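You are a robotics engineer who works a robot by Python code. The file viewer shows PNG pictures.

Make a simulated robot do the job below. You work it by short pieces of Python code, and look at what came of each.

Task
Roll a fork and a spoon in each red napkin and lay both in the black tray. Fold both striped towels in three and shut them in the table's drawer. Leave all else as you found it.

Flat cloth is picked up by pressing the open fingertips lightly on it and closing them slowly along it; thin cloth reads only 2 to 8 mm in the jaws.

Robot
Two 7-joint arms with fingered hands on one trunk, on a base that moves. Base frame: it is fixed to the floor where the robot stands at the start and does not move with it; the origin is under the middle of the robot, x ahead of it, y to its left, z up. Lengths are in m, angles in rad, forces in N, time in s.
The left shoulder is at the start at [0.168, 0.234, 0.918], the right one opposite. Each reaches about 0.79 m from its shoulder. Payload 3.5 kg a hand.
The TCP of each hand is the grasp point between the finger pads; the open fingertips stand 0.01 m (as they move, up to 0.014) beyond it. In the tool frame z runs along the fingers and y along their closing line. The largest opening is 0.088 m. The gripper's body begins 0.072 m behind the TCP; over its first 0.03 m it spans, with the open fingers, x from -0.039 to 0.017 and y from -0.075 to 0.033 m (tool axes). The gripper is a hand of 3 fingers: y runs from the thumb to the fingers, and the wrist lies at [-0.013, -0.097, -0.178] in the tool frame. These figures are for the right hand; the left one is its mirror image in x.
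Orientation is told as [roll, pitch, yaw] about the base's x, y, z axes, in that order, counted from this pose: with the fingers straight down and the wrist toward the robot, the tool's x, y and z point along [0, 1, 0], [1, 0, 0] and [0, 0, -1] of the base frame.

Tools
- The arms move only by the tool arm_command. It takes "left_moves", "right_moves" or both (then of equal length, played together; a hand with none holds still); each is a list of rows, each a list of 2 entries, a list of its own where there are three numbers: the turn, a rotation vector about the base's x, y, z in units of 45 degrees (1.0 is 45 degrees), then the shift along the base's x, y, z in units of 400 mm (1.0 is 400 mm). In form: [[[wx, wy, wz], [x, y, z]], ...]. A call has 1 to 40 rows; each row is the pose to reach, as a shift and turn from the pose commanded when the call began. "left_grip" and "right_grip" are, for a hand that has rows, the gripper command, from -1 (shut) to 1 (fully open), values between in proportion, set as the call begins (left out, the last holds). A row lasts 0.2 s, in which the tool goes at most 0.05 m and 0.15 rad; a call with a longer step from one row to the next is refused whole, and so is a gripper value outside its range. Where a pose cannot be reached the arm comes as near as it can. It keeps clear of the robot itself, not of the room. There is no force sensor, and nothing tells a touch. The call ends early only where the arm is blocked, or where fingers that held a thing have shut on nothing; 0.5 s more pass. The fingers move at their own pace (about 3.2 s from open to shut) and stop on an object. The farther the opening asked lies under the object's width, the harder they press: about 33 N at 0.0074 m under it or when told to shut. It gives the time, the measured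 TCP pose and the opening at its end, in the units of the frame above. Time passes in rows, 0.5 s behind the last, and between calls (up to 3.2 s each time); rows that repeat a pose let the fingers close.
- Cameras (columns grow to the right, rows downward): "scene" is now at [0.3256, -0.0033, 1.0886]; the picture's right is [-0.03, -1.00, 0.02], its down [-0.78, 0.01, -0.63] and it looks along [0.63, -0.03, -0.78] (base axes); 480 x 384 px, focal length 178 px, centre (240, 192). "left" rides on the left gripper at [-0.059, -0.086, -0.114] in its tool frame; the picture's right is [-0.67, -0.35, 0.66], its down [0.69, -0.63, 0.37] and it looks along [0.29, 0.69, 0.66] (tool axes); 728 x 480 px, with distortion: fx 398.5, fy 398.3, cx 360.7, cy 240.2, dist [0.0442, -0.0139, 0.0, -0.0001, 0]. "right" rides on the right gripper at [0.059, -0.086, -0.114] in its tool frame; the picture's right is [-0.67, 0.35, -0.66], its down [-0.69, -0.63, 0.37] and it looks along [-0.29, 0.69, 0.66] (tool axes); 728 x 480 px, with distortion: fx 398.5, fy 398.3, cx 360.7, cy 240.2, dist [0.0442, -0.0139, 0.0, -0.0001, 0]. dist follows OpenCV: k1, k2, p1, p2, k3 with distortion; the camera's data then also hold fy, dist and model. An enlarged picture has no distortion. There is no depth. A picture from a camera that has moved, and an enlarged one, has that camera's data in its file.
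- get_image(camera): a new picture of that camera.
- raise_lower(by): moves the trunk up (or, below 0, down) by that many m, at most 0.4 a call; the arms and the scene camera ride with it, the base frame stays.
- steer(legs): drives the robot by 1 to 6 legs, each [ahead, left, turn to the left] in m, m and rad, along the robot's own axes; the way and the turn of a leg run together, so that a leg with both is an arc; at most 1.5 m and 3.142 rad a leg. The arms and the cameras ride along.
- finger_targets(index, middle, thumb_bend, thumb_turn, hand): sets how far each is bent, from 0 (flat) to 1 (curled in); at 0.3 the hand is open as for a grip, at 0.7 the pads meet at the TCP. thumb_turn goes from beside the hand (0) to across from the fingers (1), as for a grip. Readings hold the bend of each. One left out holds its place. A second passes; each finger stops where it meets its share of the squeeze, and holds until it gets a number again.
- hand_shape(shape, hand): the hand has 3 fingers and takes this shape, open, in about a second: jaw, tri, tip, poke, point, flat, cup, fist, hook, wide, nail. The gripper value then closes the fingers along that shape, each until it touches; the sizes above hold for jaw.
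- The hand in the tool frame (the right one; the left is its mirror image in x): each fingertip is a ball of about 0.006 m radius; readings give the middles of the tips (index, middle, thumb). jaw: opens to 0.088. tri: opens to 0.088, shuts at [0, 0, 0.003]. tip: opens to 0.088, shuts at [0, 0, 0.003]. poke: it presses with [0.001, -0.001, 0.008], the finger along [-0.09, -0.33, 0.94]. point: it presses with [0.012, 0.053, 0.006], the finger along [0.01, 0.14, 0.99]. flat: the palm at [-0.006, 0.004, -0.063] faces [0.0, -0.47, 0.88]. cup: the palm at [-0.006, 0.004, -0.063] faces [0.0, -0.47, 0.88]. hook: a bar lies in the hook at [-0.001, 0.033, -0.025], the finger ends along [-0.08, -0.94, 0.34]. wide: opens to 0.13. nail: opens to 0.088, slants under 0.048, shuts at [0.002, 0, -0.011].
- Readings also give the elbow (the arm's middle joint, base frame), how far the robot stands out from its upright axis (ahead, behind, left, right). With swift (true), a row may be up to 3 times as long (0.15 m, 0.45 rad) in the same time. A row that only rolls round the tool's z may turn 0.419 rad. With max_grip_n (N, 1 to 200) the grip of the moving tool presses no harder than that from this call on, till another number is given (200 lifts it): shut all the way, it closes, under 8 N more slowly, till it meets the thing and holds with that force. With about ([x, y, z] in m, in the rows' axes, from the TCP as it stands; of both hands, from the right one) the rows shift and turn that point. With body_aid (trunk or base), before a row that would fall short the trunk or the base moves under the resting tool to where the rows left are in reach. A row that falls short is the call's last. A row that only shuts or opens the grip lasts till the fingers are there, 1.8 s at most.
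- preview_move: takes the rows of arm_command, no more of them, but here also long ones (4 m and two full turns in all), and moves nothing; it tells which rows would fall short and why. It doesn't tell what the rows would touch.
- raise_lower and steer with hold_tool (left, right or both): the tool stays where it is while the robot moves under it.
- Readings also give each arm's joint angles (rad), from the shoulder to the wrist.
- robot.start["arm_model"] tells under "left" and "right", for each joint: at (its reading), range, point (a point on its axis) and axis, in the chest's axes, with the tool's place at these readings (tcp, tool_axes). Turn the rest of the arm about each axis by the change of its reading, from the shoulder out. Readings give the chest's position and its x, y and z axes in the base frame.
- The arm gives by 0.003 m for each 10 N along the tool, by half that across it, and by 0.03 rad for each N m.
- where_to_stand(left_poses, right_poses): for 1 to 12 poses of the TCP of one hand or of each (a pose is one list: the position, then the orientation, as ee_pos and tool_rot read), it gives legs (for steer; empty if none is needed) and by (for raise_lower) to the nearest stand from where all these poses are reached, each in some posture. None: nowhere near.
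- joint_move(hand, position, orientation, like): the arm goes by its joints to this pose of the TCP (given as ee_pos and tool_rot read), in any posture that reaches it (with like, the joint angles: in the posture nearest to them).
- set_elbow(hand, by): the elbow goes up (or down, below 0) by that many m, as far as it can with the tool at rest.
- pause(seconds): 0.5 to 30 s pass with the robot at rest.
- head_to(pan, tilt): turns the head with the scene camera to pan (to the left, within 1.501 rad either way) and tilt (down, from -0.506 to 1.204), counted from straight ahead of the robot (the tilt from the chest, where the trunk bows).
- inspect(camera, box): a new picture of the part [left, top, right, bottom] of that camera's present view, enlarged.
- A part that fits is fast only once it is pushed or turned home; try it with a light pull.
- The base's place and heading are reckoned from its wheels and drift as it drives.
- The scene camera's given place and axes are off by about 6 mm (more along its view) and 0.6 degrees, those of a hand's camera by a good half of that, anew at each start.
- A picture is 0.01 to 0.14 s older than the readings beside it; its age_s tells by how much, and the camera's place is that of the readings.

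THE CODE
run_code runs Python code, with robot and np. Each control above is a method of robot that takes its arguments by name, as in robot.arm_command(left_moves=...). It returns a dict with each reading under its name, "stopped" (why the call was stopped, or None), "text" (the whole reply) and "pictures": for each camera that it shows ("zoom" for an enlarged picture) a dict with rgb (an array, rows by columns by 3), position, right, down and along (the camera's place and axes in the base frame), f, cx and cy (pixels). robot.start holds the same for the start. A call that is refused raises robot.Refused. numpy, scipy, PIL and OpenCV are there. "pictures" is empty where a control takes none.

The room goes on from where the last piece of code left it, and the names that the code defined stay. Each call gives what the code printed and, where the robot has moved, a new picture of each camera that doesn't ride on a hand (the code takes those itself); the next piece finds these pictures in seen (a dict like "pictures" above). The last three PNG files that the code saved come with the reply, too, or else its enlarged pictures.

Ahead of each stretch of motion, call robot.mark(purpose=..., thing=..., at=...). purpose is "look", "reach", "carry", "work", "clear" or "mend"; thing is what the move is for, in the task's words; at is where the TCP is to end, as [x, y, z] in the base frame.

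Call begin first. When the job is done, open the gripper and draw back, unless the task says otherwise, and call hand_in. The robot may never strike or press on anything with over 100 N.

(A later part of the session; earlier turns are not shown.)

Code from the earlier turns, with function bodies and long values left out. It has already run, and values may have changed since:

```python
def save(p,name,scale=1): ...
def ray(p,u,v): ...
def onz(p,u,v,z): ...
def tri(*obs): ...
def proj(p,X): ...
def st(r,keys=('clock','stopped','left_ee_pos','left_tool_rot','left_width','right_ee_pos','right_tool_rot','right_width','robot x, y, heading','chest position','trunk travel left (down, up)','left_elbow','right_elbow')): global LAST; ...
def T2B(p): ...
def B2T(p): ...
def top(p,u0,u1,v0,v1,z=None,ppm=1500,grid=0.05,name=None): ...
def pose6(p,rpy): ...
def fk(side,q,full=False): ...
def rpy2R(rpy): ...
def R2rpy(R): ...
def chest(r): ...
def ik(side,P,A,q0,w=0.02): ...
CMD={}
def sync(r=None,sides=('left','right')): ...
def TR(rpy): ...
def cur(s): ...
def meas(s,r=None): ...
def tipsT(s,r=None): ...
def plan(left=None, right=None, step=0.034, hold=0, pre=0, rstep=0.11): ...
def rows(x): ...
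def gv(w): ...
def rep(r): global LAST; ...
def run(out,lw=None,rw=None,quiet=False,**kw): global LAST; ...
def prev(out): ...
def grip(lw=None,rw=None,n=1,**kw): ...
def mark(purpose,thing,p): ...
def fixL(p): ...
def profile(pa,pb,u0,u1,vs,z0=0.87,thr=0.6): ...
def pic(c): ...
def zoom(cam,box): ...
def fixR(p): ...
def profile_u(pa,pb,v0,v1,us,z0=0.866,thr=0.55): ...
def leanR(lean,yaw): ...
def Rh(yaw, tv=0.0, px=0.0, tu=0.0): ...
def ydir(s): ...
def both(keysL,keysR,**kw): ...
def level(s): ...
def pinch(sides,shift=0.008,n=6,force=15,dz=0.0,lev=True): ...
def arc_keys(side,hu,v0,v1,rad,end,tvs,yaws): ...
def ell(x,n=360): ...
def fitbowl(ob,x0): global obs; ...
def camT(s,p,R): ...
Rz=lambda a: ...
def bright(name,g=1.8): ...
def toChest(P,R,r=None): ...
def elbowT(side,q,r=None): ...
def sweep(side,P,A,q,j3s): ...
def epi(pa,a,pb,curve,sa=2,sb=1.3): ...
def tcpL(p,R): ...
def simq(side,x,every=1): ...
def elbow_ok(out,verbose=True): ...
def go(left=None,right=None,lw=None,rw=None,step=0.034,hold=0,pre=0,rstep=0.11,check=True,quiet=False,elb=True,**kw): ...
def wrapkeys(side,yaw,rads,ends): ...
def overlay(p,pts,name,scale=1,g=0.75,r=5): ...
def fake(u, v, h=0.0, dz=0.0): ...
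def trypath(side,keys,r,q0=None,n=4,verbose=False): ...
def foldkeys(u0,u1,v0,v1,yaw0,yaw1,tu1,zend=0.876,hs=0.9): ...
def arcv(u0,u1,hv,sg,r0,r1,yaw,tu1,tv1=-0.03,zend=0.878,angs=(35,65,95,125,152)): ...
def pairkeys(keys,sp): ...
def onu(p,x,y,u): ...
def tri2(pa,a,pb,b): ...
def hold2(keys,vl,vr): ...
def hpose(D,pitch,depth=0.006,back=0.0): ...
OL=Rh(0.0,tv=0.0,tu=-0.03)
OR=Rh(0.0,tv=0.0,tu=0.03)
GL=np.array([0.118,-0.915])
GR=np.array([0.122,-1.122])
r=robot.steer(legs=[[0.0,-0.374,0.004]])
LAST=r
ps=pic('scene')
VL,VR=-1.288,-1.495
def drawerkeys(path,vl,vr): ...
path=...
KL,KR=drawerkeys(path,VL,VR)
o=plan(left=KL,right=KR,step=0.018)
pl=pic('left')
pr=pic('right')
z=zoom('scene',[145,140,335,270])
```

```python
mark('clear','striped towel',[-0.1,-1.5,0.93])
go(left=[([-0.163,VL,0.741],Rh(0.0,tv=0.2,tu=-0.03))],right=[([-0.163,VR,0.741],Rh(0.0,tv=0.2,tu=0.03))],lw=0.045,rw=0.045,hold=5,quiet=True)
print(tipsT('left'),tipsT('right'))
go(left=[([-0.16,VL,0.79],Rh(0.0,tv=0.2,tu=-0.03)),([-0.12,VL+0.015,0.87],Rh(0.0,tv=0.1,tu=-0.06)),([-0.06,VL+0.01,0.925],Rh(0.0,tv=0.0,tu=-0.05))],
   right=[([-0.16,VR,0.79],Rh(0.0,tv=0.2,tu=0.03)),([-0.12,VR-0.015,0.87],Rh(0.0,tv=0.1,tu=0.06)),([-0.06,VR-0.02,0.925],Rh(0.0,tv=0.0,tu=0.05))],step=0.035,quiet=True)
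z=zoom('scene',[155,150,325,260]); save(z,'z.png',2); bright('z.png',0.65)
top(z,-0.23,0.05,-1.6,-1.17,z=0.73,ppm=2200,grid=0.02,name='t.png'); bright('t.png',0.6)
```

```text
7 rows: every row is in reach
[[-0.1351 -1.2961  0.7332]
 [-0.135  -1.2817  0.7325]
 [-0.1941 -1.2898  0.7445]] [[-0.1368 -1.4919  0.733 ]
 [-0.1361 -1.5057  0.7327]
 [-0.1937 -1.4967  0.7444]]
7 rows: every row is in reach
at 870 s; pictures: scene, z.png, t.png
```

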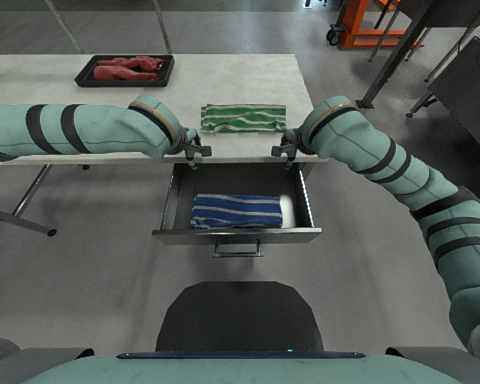

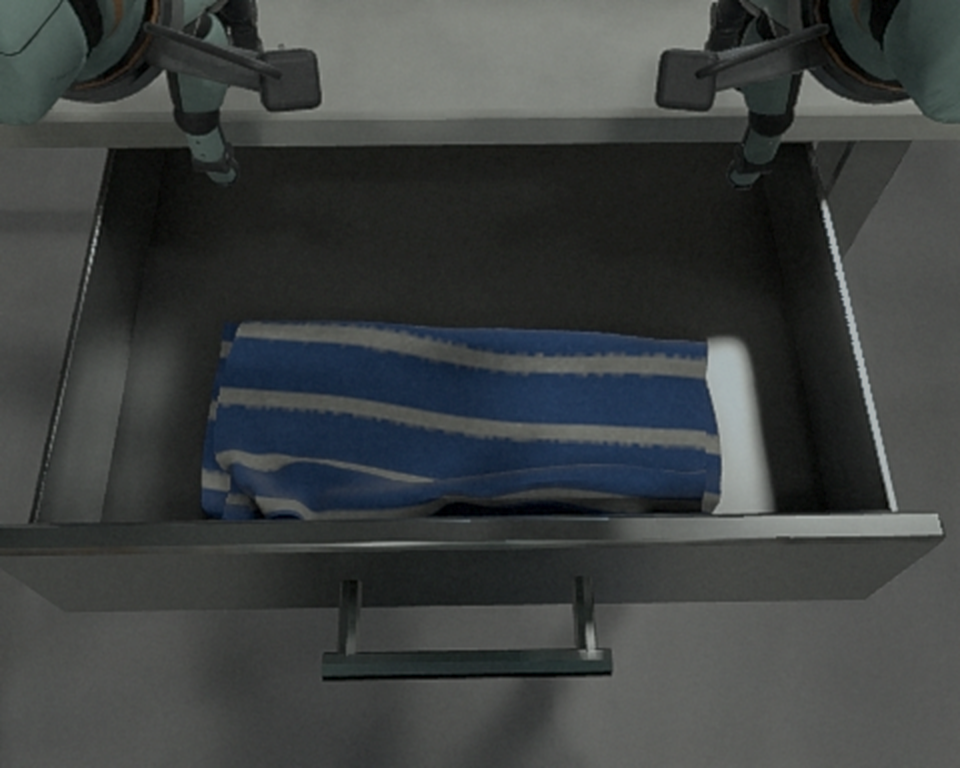

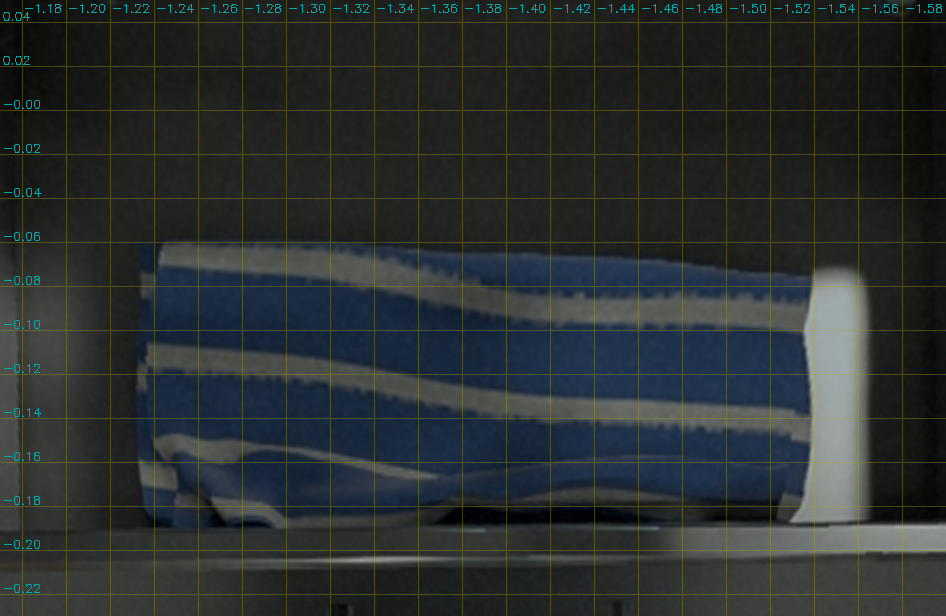

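```python
pl=pic('left'); pr=pic('right')
overlay(pl,[],'l.png',g=0.6); overlay(pr,[],'r.png',g=0.6)
z=zoom('scene',[175,70,315,160])
top(z,0.05,0.30,-1.6,-1.22,z=0.868,ppm=2500,grid=0.02,name='t.png'); bright('t.png',0.75)
```

```text
at 870 s; pictures: l.png, r.png, t.png
```

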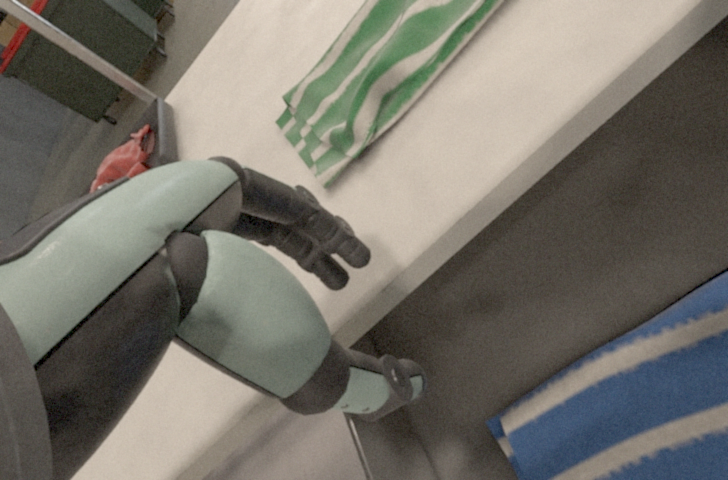

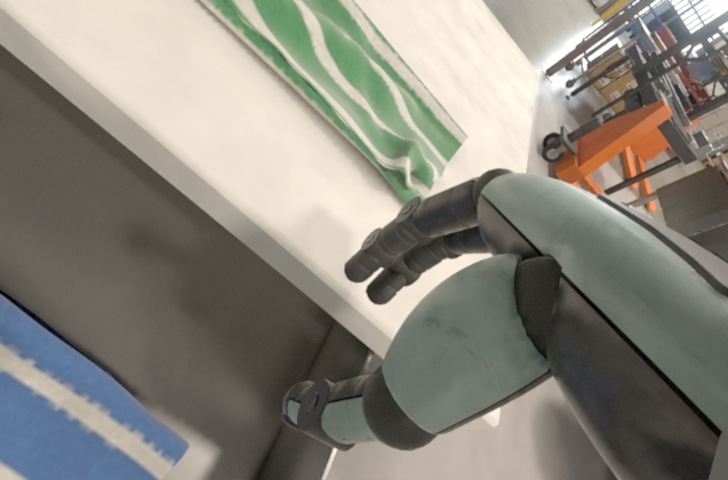

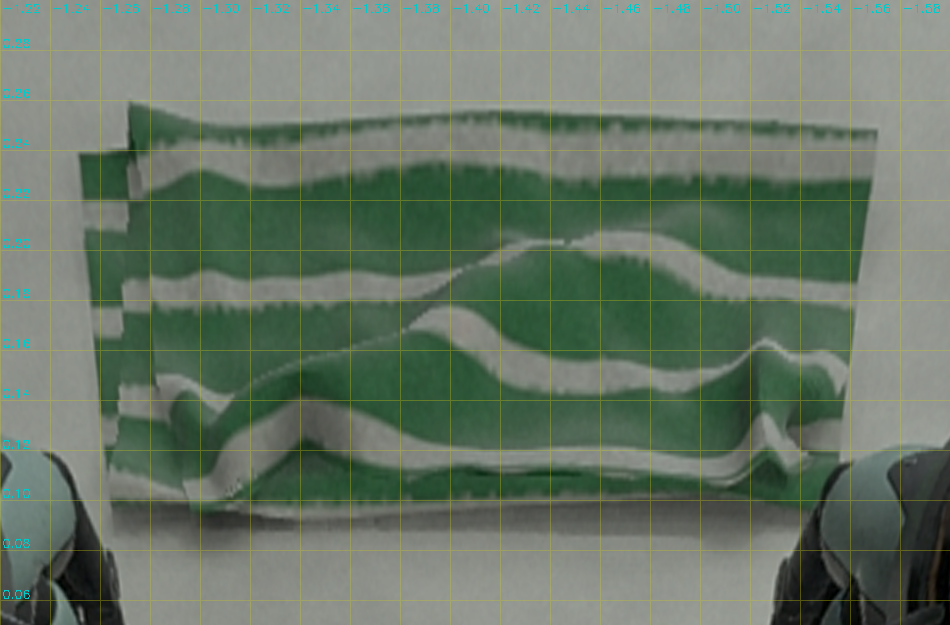

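```python
mark('look','striped towel',[-0.09,-1.285,0.92])
go(left=[([-0.09,-1.285,0.92],Rh(0.0,tv=0.5,tu=-0.05))],step=0.035,rstep=0.14,quiet=True)
pl=pic('left'); overlay(pl,[],'l.png',g=0.6)
top(pl,-0.25,0.0,-1.6,-1.17,z=0.73,ppm=2200,grid=0.02,name='t.png'); bright('t.png',0.6)
```

```text
5 rows: every row is in reach
at 872 s; pictures: scene, l.png, t.png
```

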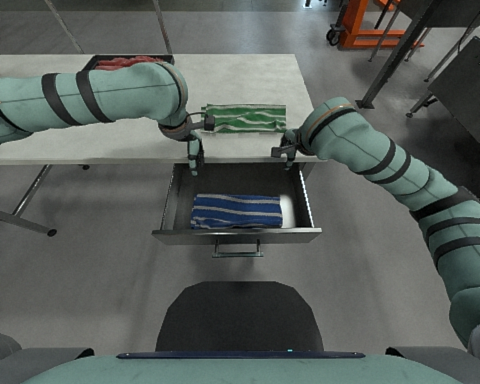

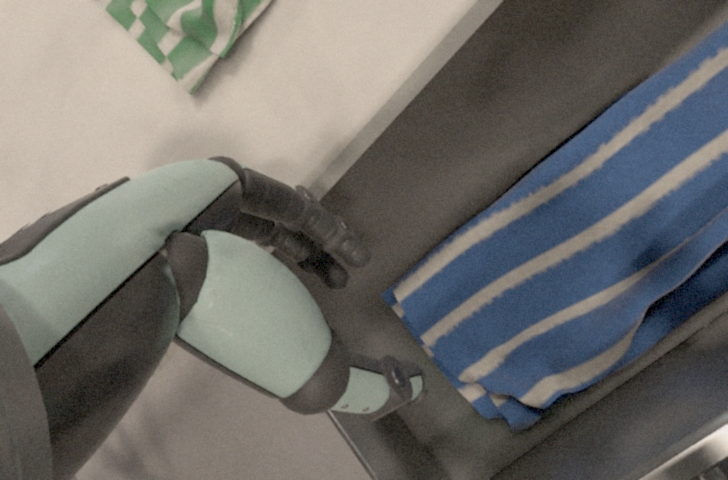

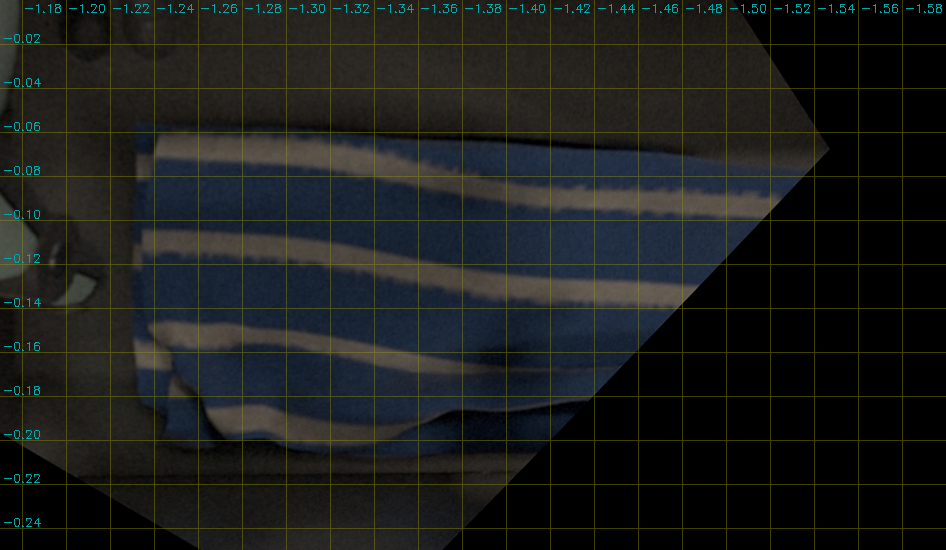

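```python
GL=np.array([0.115,-1.312]); GR=np.array([0.118,-1.513])
mark('reach','striped towel',[*GR,0.869])
go(left=[([0.02,-1.30,0.935],Rh(0.0,tv=0.2,tu=-0.04)),([*GL,0.902],OL)],right=[([0.03,-1.514,0.932],Rh(0.0,tu=0.04)),([*GR,0.902],OR)],lw=0.05,rw=0.05,step=0.04)
pl=pic('left'); pr=pic('right')
tl=tipsT('left'); tr=tipsT('right'); print(tl,tr)
pts=[[*t[:2],0.864] for t in tl]+[[*t[:2],0.864] for t in tr]
overlay(pl,pts,'l.png'); overlay(pr,pts,'r.png')
```

```text
6 rows: every row is in reach
left elbow clearance 0.221 at [-0.167 -1.075  1.092] end q [ 1.56  0.7  -1.24  1.35  1.35 -1.38  1.5 ] min|j6| 1.38
right elbow clearance 0.17 at [-0.189 -1.711  1.002] end q [ 1.24  0.56 -0.65  1.36  1.13 -1.69  1.29] min|j6| 1.69
t 873.4 stopped None 
  left: [ 0.1148 -1.3138  0.902 ] [-0.028  0.002  0.   ] w=0.0491 err=[ 0.0202 -1.8549  0.    ] 
  right: [ 0.1173 -1.5147  0.9019] [0.03  0.005 0.002] w=0.0499 err=[-0.5241 -1.7268 -0.1   ]
  NOTE ["left joints allow a turn about the tool's z of: [1.571, -1.222]", "right joints allow a turn about the tool's z of: [1.396, -1.571]"]
  elbows [-0.168 -1.073  1.089] [-0.191 -1.71   0.995]
[[ 0.1446 -1.3186  0.8997]
 [ 0.1464 -1.3055  0.8987]
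 [ 0.0839 -1.315   0.8995]] [[ 0.1474 -1.5103  0.898 ]
 [ 0.1487 -1.5239  0.8985]
 [ 0.0857 -1.5141  0.8987]]
at 873 s; pictures: scene, l.png, r.png
```

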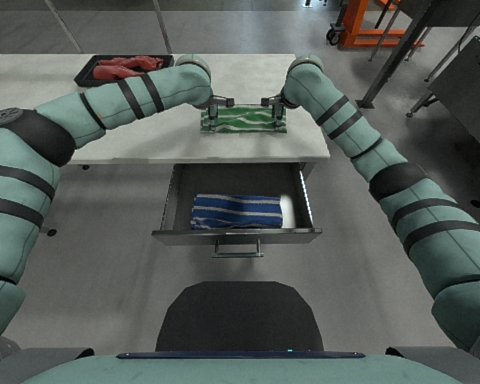

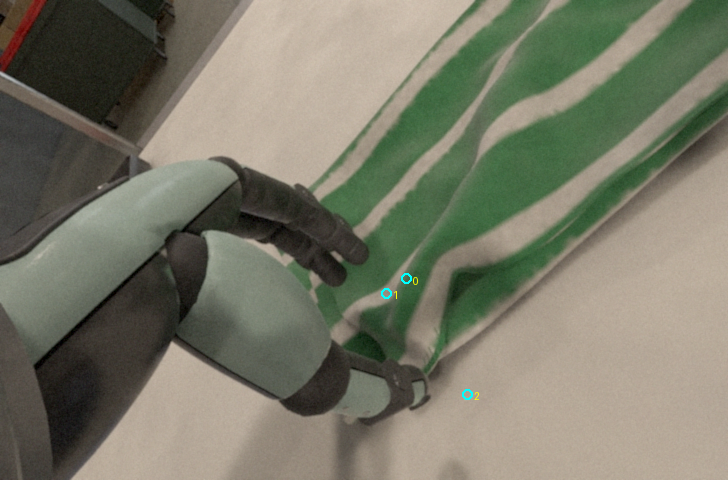

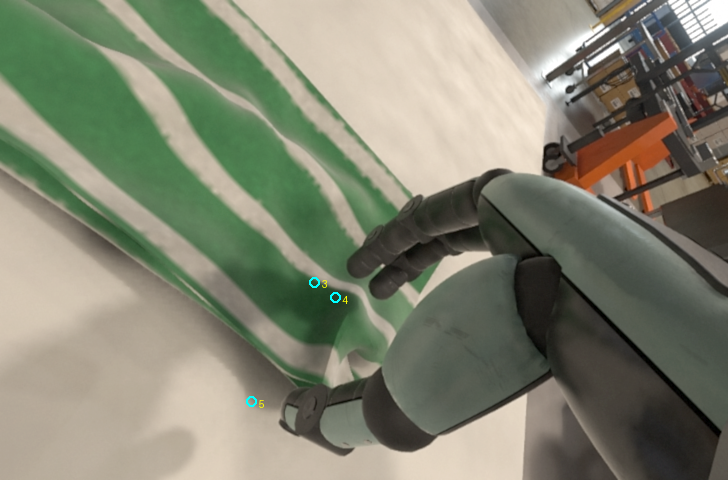

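```python
GL=np.array([0.118,-1.312]); GR=np.array([0.122,-1.513])
go(left=[([*GL,0.8688],OL)],right=[([*GR,0.8688],OR)],step=0.014,quiet=True)
print(tipsT('left'),tipsT('right'))
pinch(['left','right'],shift=0.0,force=15,n=8,lev=False)
mark('carry','striped towel',[-0.16,-1.485,0.76])
try:
    go(left=[([GL[0]+0.005,GL[1],0.905],OL)],right=[([GR[0]+0.005,GR[1],0.905],OR)],step=0.012)
except Exception as e: print(e)
print(LAST['left_fingertips'],LAST['right_fingertips'])
pl=pic('left'); pr=pic('right')
overlay(pl,[],'l.png'); overlay(pr,[],'r.png'); save(zoom('scene',[175,70,315,160]),'z.png',2)
```

```text
3 rows: every row is in reach
[[ 0.1471 -1.3188  0.8691]
 [ 0.1489 -1.3057  0.8682]
 [ 0.0864 -1.3152  0.8684]] [[ 0.1514 -1.5106  0.8682]
 [ 0.1527 -1.5243  0.8687]
 [ 0.0897 -1.5145  0.8683]]
t 878.7 stopped None 
  left: [ 0.117  -1.3142  0.8721] [-0.03  -0.003 -0.   ] w=0.0 err=[-0.76   -2.2992  3.3   ] 
  right: [ 0.1211 -1.5142  0.8724] [ 0.03  -0.002  0.004] w=0.0 err=[-0.7977 -1.2858  3.6   ]
  NOTE ["left joints allow a turn about the tool's z of: [1.396, -1.222]", "right joints allow a turn about the tool's z of: [1.396, -1.396]"]
left [[-0.0043, 0.0043, 0.0038], [0.0078, 0.0059, 0.0031], [-0.0007, -0.0086, 0.0048]] [0.68, 0.7, 0.7, 1.0]
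right [[0.0024, 0.0038, 0.0032], [-0.0093, 0.0045, 0.0029], [0.0001, -0.0081, 0.0027]] [0.7, 0.71, 0.69, 1.0]
4 rows: every row is in reach
left elbow clearance 0.206 at [-0.17  -1.081  1.072] end q [ 1.54  0.67 -1.19  1.29  1.34 -1.39  1.44] min|j6| 1.35
right elbow clearance 0.167 at [-0.195 -1.702  0.987] end q [ 1.25  0.52 -0.61  1.29  1.1  -1.69  1.23] min|j6| 1.63
t 880.1 stopped None 
  left: [ 0.1231 -1.3141  0.9059] [-0.03  -0.002  0.002] w=0.0 err=[ 0.373  -2.0729  0.9   ] 
  right: [ 0.1268 -1.5149  0.9054] [0.028 0.002 0.002] w=0.0 err=[ 0.0353 -1.8595  0.4   ]
  NOTE ["left joints allow a turn about the tool's z of: [1.396, -1.222]", "right joints allow a turn about the tool's z of: [1.222, -1.396]"]
  elbows [-0.166 -1.079  1.089] [-0.188 -1.704  0.999]
[[-0.0043, 0.0043, 0.0038], [0.0078, 0.0059, 0.0031], [0.0008, -0.0085, 0.0041]] [[0.0024, 0.0038, 0.0032], [-0.0093, 0.0045, 0.0029], [0.0001, -0.0081, 0.0027]]
at 880 s; pictures: scene, l.png, r.png, z.png
```

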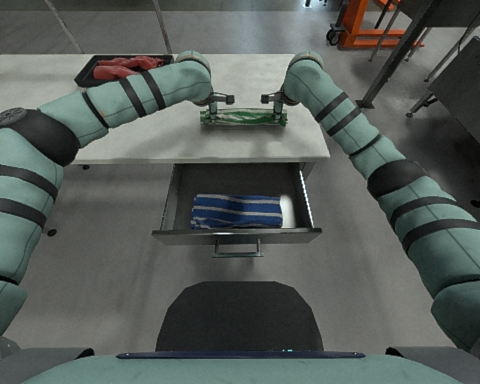

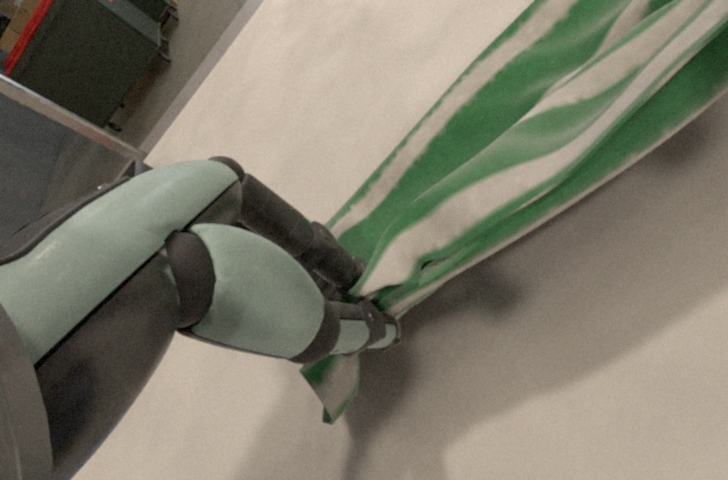

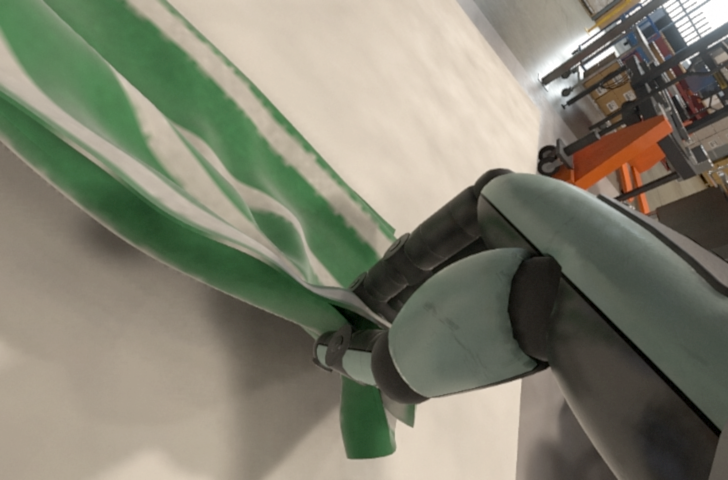

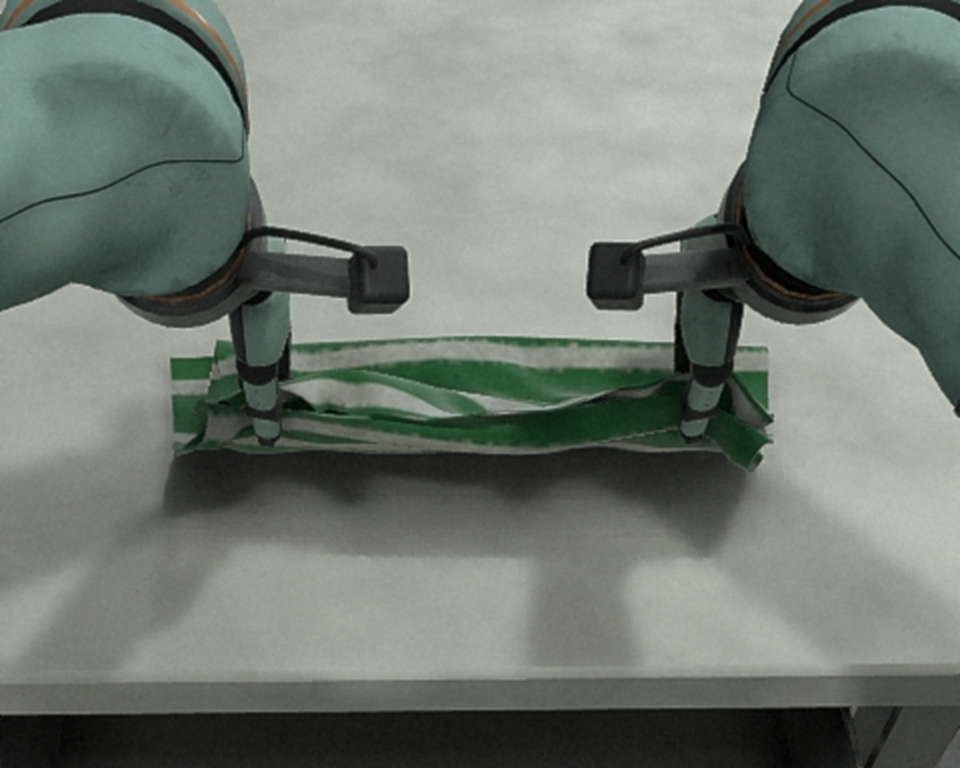

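```python
p=pic('scene'); save(p,'s.png',2)
print(cur('left'),cur('right'))
print(tipsT('left'),tipsT('right'))
print(GL,GR)
```

```text
(array([ 0.123, -1.312,  0.905]), array([-0.03,  0.  , -0.  ])) (array([ 0.127, -1.513,  0.905]), array([ 0.03,  0.  , -0.  ]))
[[ 0.1274 -1.3185  0.9022]
 [ 0.129  -1.3064  0.9026]
 [ 0.1146 -1.3134  0.9018]] [[ 0.1306 -1.5124  0.9023]
 [ 0.1313 -1.5241  0.9022]
 [ 0.1187 -1.5147  0.9027]]
[ 0.118 -1.312] [ 0.122 -1.513]
at 880 s; pictures: s.png
```

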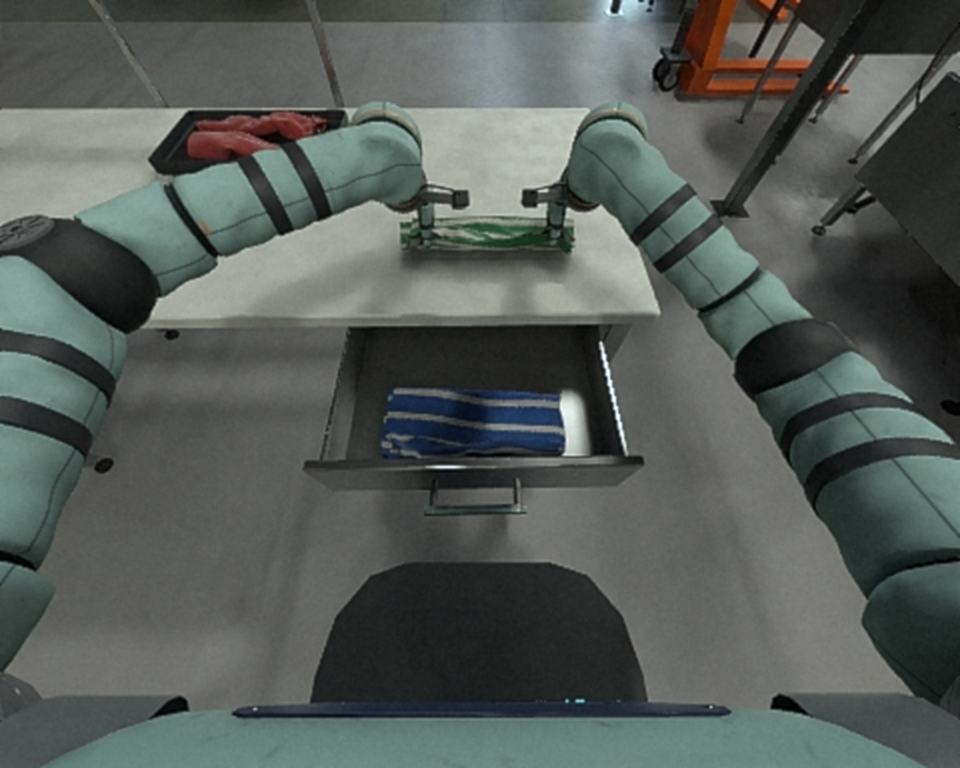

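```python
z=zoom('scene',[190,85,300,145]); save(z,'z.png',1)
pl=pic('left'); save(pl,'l.png',1); pr=pic('right'); save(pr,'r.png',1)
print(LAST['text'][:1500])
```

```text
clock: 880.1
left_ee_pos: [0.7347, 0.0672, 0.9059]
left_tool_rot: [-0.03, -0.002, 0.117]
left_width: 0.0
left_shape: jaw
left_bend: [0.67, 0.7, 0.7, 1.0]
left_fingertips: [[-0.0043, 0.0043, 0.0038], [0.0078, 0.0059, 0.0031], [0.0008, -0.0085, 0.0041]]
left_joint angles: [1.548, 0.684, -1.189, 1.333, 1.339, -1.421, 1.484]
left_elbow: [0.42, 0.268, 1.089]
right_ee_pos: [0.7614, -0.1318, 0.9054]
right_tool_rot: [0.028, 0.002, 0.117]
right_width: 0.0
right_shape: jaw
right_bend: [0.7, 0.71, 0.69, 1.0]
right_fingertips: [[0.0024, 0.0038, 0.0032], [-0.0093, 0.0045, 0.0029], [0.0001, -0.0081, 0.0027]]
right_joint angles: [1.237, 0.529, -0.595, 1.342, 1.112, -1.723, 1.253]
right_elbow: [0.47, -0.356, 0.999]
left joints allow a turn about the tool's z of: [1.396, -1.222]
right joints allow a turn about the tool's z of: [1.222, -1.396]
trunk travel left (down, up): [-0.185, 0.269]
robot x, y, heading: [0.0768, -0.0894, 0.111]
stands out: [0.71, 0.26, 0.38, 0.39]
chest position: [0.1107, -0.086, 1.1061]
chest axes: [[0.9747, 0.1092, -0.1948], [-0.1114, 0.9938, 0.0], [0.1936, 0.0217, 0.9808]]
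head pan, tilt: [0.0, 0.85]
at 880 s; pictures: z.png, l.png, r.png
```

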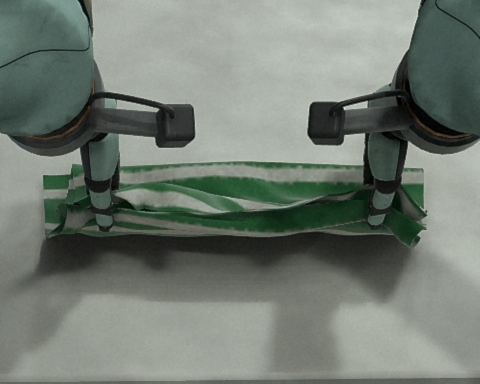

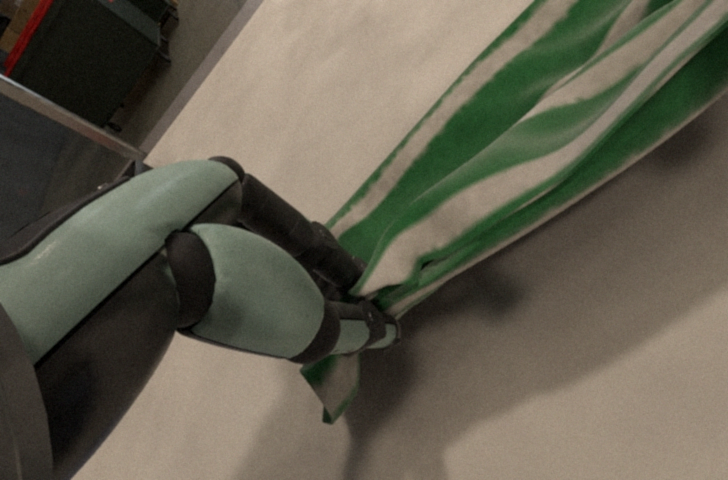

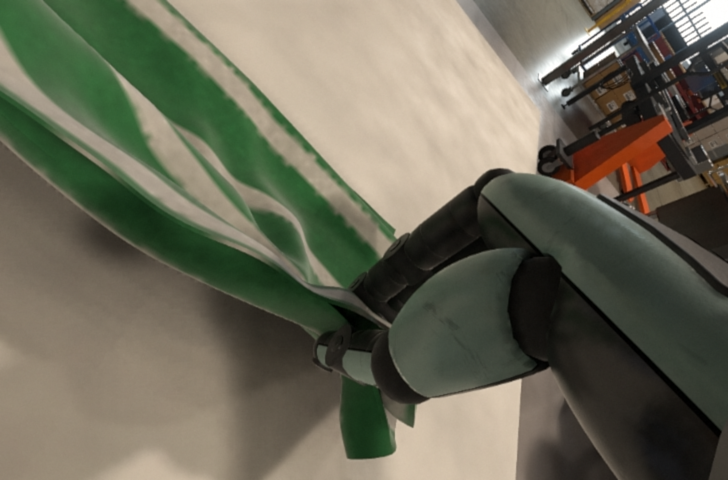

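```python
mark('carry','green striped towel',[-0.155,-1.385,0.76])
ks=[(0.135,0.95,0.0),(0.11,1.015,0.008),(0.04,1.03,0.02),(-0.03,1.02,0.027)]
L=[([u,GL[1]+d,z],OL) for u,z,d in ks]; R=[([u,GR[1]+d,z],OR) for u,z,d in ks]
r=go(left=L,right=R,step=0.025)
p=pic('scene'); save(p,'s.png',2)
z=zoom('scene',[170,100,320,250]); save(z,'z.png',1)
pl=pic('left'); save(pl,'l.png',1)
```

```text
11 rows: every row is in reach
left elbow clearance 0.221 at [-0.164 -1.085  1.096] end q [ 1.74  1.08 -1.18  2.05  1.72 -1.77  1.95] min|j6| 1.43
right elbow clearance 0.17 at [-0.181 -1.697  1.011] end q [ 1.41  0.79 -0.72  2.    1.78 -2.31  2.08] min|j6| 1.73
t 882.9 stopped None 
  left: [-0.0298 -1.2867  1.0205] [-0.028 -0.004  0.002] w=0.0 err=[ 0.3606 -1.6383  0.5   ] 
  right: [-0.0298 -1.4878  1.0194] [0.03  0.    0.002] w=0.0 err=[ 0.3965 -1.766  -0.6   ]
  NOTE ["left joints allow a turn about the tool's z of: [2.269, -1.571]", "right joints allow a turn about the tool's z of: [1.396, -2.269]"]
  elbows [-0.211 -0.994  1.179] [-0.186 -1.753  1.062]
at 884 s; pictures: scene, s.png, z.png, l.png
```

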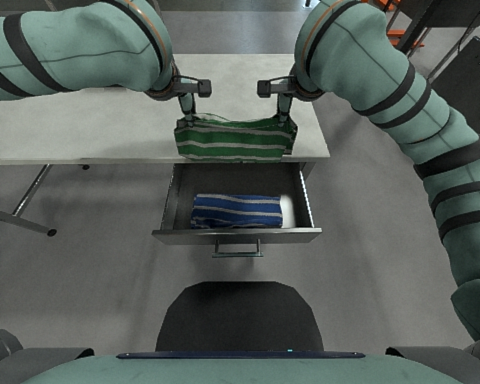

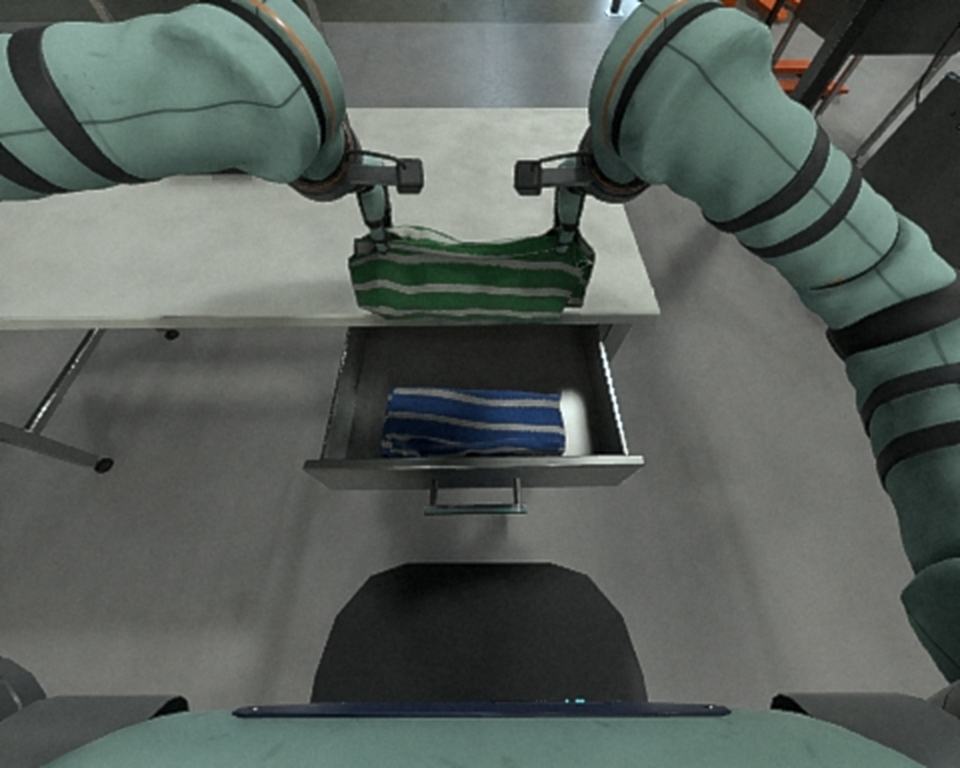

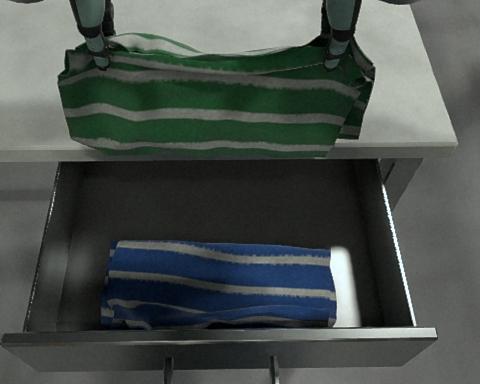

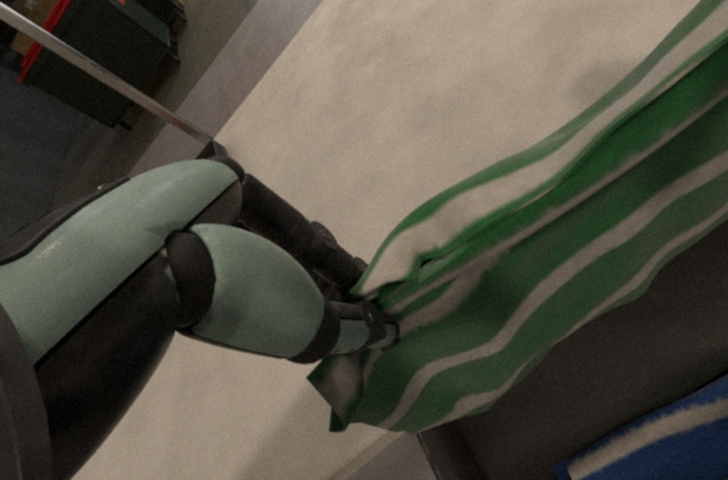

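```python
vl,vr=GL[1]+0.027,GR[1]+0.027
path=[(-0.038,0.95,0),(-0.04,0.893,0),(-0.063,0.864,0.05),(-0.102,0.824,0.15),(-0.137,0.785,0.27),(-0.157,0.758,0.35)]
L,R=drawerkeys(path,vl,vr)
r=go(left=L,right=R,step=0.022)
p=pic('scene'); save(p,'s.png',2)
z=zoom('scene',[170,140,320,260]); save(z,'z.png',1)
pl=pic('left'); save(pl,'l.png',1); bright('l.png',1.5)
```

```text
14 rows: every row is in reach
left elbow clearance 0.212 at [-0.221 -0.99   1.028] end q [ 1.24  0.92 -1.43  2.16  1.31 -1.59  2.09] min|j6| 1.59
right elbow clearance 0.182 at [-0.219 -1.755  0.975] end q [ 0.78  0.65 -0.89  2.11  1.34 -2.12  1.98] min|j6| 2.12
t 887.9 stopped None 
  left: [-0.158  -1.2865  0.7579] [-0.03   0.351 -0.012] w=0.0 err=[-0.7783 -1.5655 -0.1   ] 
  right: [-0.1578 -1.4875  0.7582] [0.031 0.349 0.012] w=0.0 err=[-0.6424 -1.5931  0.2   ]
  NOTE ["left joints allow a turn about the tool's z of: [2.793, -0.698]", "right joints allow a turn about the tool's z of: [0.524, -2.793]"]
  elbows [-0.22  -0.991  1.029] [-0.289 -1.769  0.898]
at 888 s; pictures: scene, s.png, z.png, l.png
```

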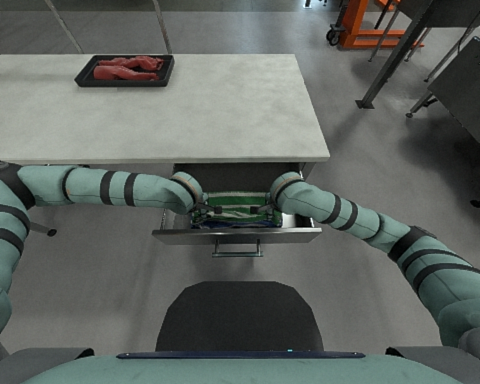

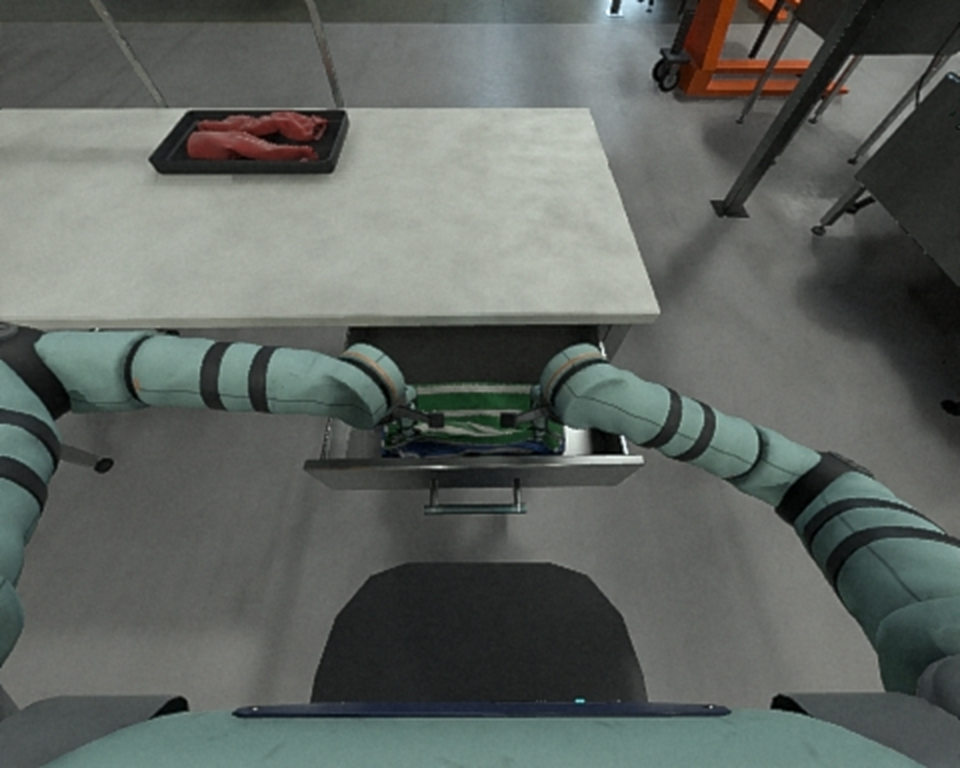

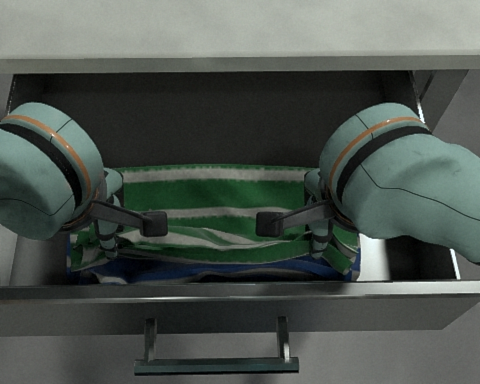

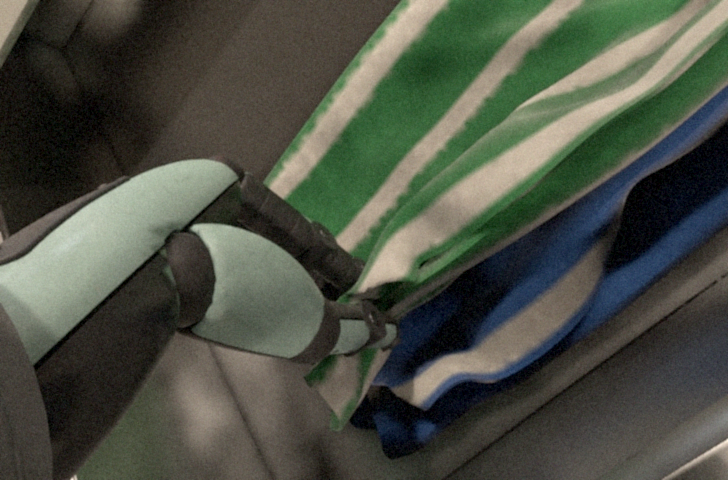

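```python
mark('clear','green striped towel',[-0.06,-1.385,0.925])
L,R=drawerkeys([(-0.160,0.757,0.2)],vl,vr)
r=go(left=L,right=R,lw=0.045,rw=0.045,hold=5)
L,R=drawerkeys([(-0.16,0.81,0.15),(-0.12,0.87,0.05),(-0.06,0.925,0.0)],vl,vr)
r=go(left=L,right=R,step=0.028)
p=pic('scene'); save(p,'s.png',2)
z=zoom('scene',[175,165,305,255]); save(z,'z.png',2); bright('z.png',1.6)
pl=pic('left'); save(pl,'l.png',1); bright('l.png',1.5)
```

```text
7 rows: every row is in reach
left elbow clearance 0.21 at [-0.228 -0.987  1.016] end q [ 1.19  0.92 -1.45  2.24  1.12 -1.68  2.23] min|j6| 1.64
right elbow clearance 0.233 at [-0.296 -1.77   0.893] end q [ 0.71  0.64 -0.91  2.2   1.12 -2.11  1.98] min|j6| 2.11
t 889.5 stopped None 
  left: [-0.1604 -1.2869  0.7575] [-0.03   0.197 -0.005] w=0.0445 err=[-0.1981 -1.9212  0.5   ] 
  right: [-0.1604 -1.4877  0.7573] [0.03  0.197 0.002] w=0.0456 err=[-0.1622 -1.7489  0.3   ]
  NOTE ["left joints allow a turn about the tool's z of: [1.047, -0.524]", "right joints allow a turn about the tool's z of: [0.349, -5.585]"]
  elbows [-0.225 -0.989  1.018] [-0.305 -1.774  0.888]
8 rows: every row is in reach
left elbow clearance 0.216 at [-0.224 -0.985  1.031] end q [ 1.52  1.04 -1.24  2.19  1.45 -1.75  2.09] min|j6| 1.73
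right elbow clearance 0.182 at [-0.218 -1.755  0.976] end q [ 1.09  0.67 -0.69  2.14  1.51 -2.36  2.07] min|j6| 2.21
t 891.6 stopped None 
  left: [-0.0598 -1.2872  0.9256] [-0.028  0.005 -0.003] w=0.0445 err=[ 0.4624 -2.1959  0.6   ] 
  right: [-0.0601 -1.488   0.925 ] [0.031 0.    0.004] w=0.0456 err=[ 0.0983 -2.0236  0.    ]
  NOTE ["left joints allow a turn about the tool's z of: [2.618, -0.698]", "right joints allow a turn about the tool's z of: [0.524, -2.618]"]
  elbows [-0.208 -0.986  1.119] [-0.221 -1.752  0.967]
at 892 s; pictures: scene, s.png, z.png, l.png
```

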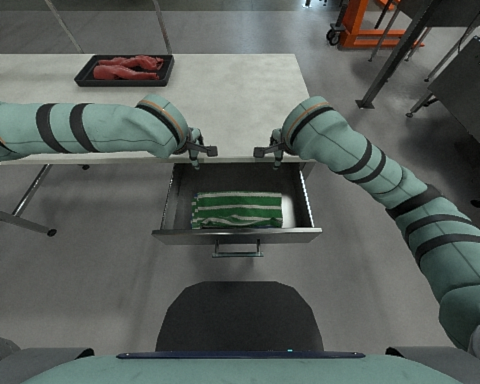

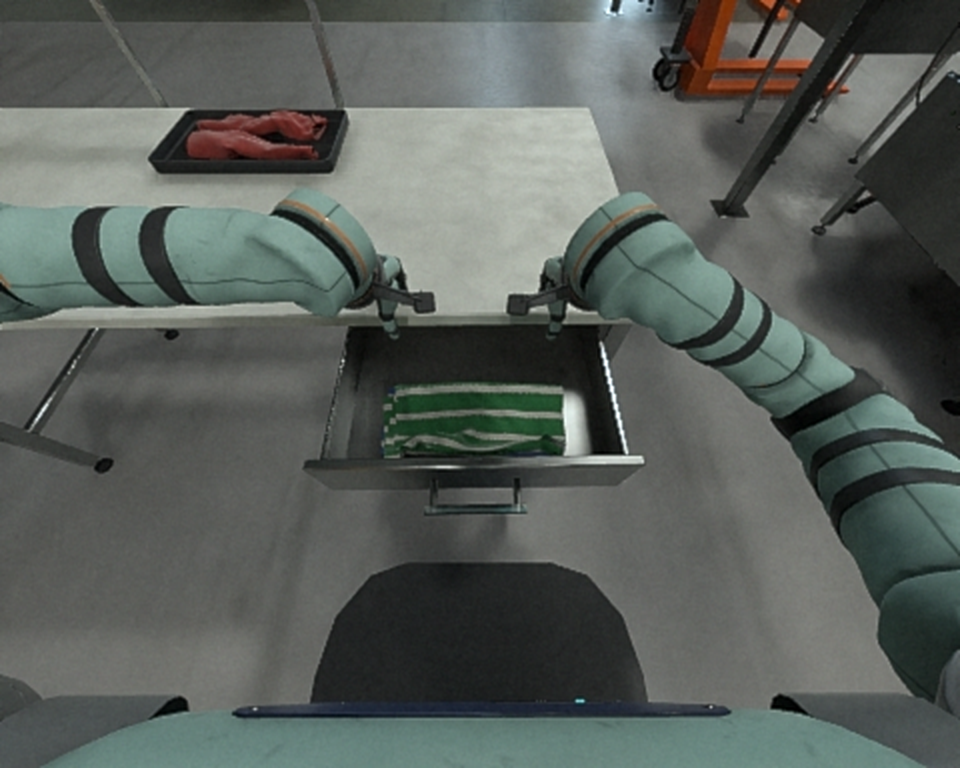

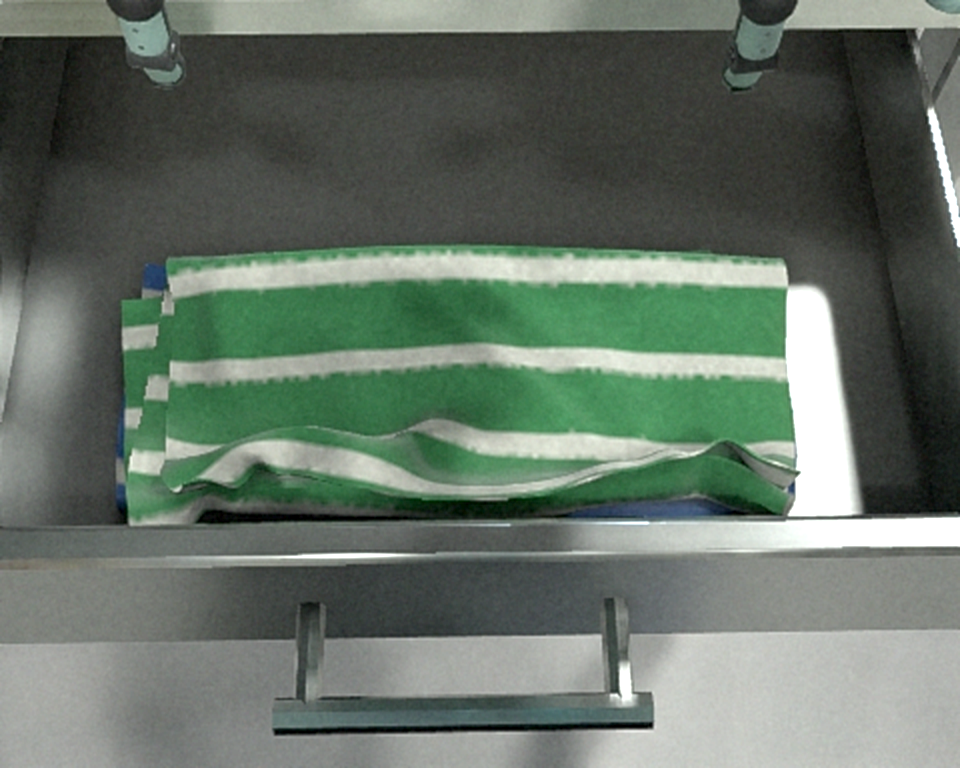

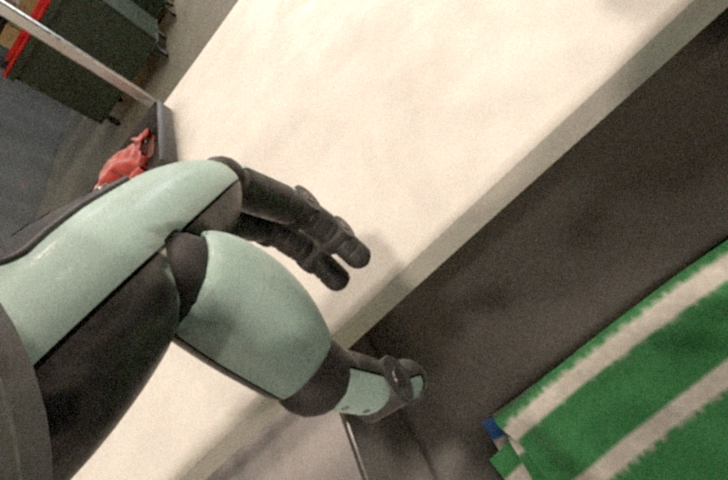

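```python
z=zoom('scene',[186,200,240,240]); save(z,'z1.png',2); bright('z1.png',1.5)
z2=zoom('scene',[235,200,289,240]); save(z2,'z2.png',2); bright('z2.png',1.5)
zz=zoom('scene',[175,165,305,255])
top(zz,-0.25,0.0,-1.6,-1.17,z=0.745,ppm=2000,grid=0.05,name='t.png')
```

```text
at 892 s; pictures: z1.png, z2.png, t.png
```

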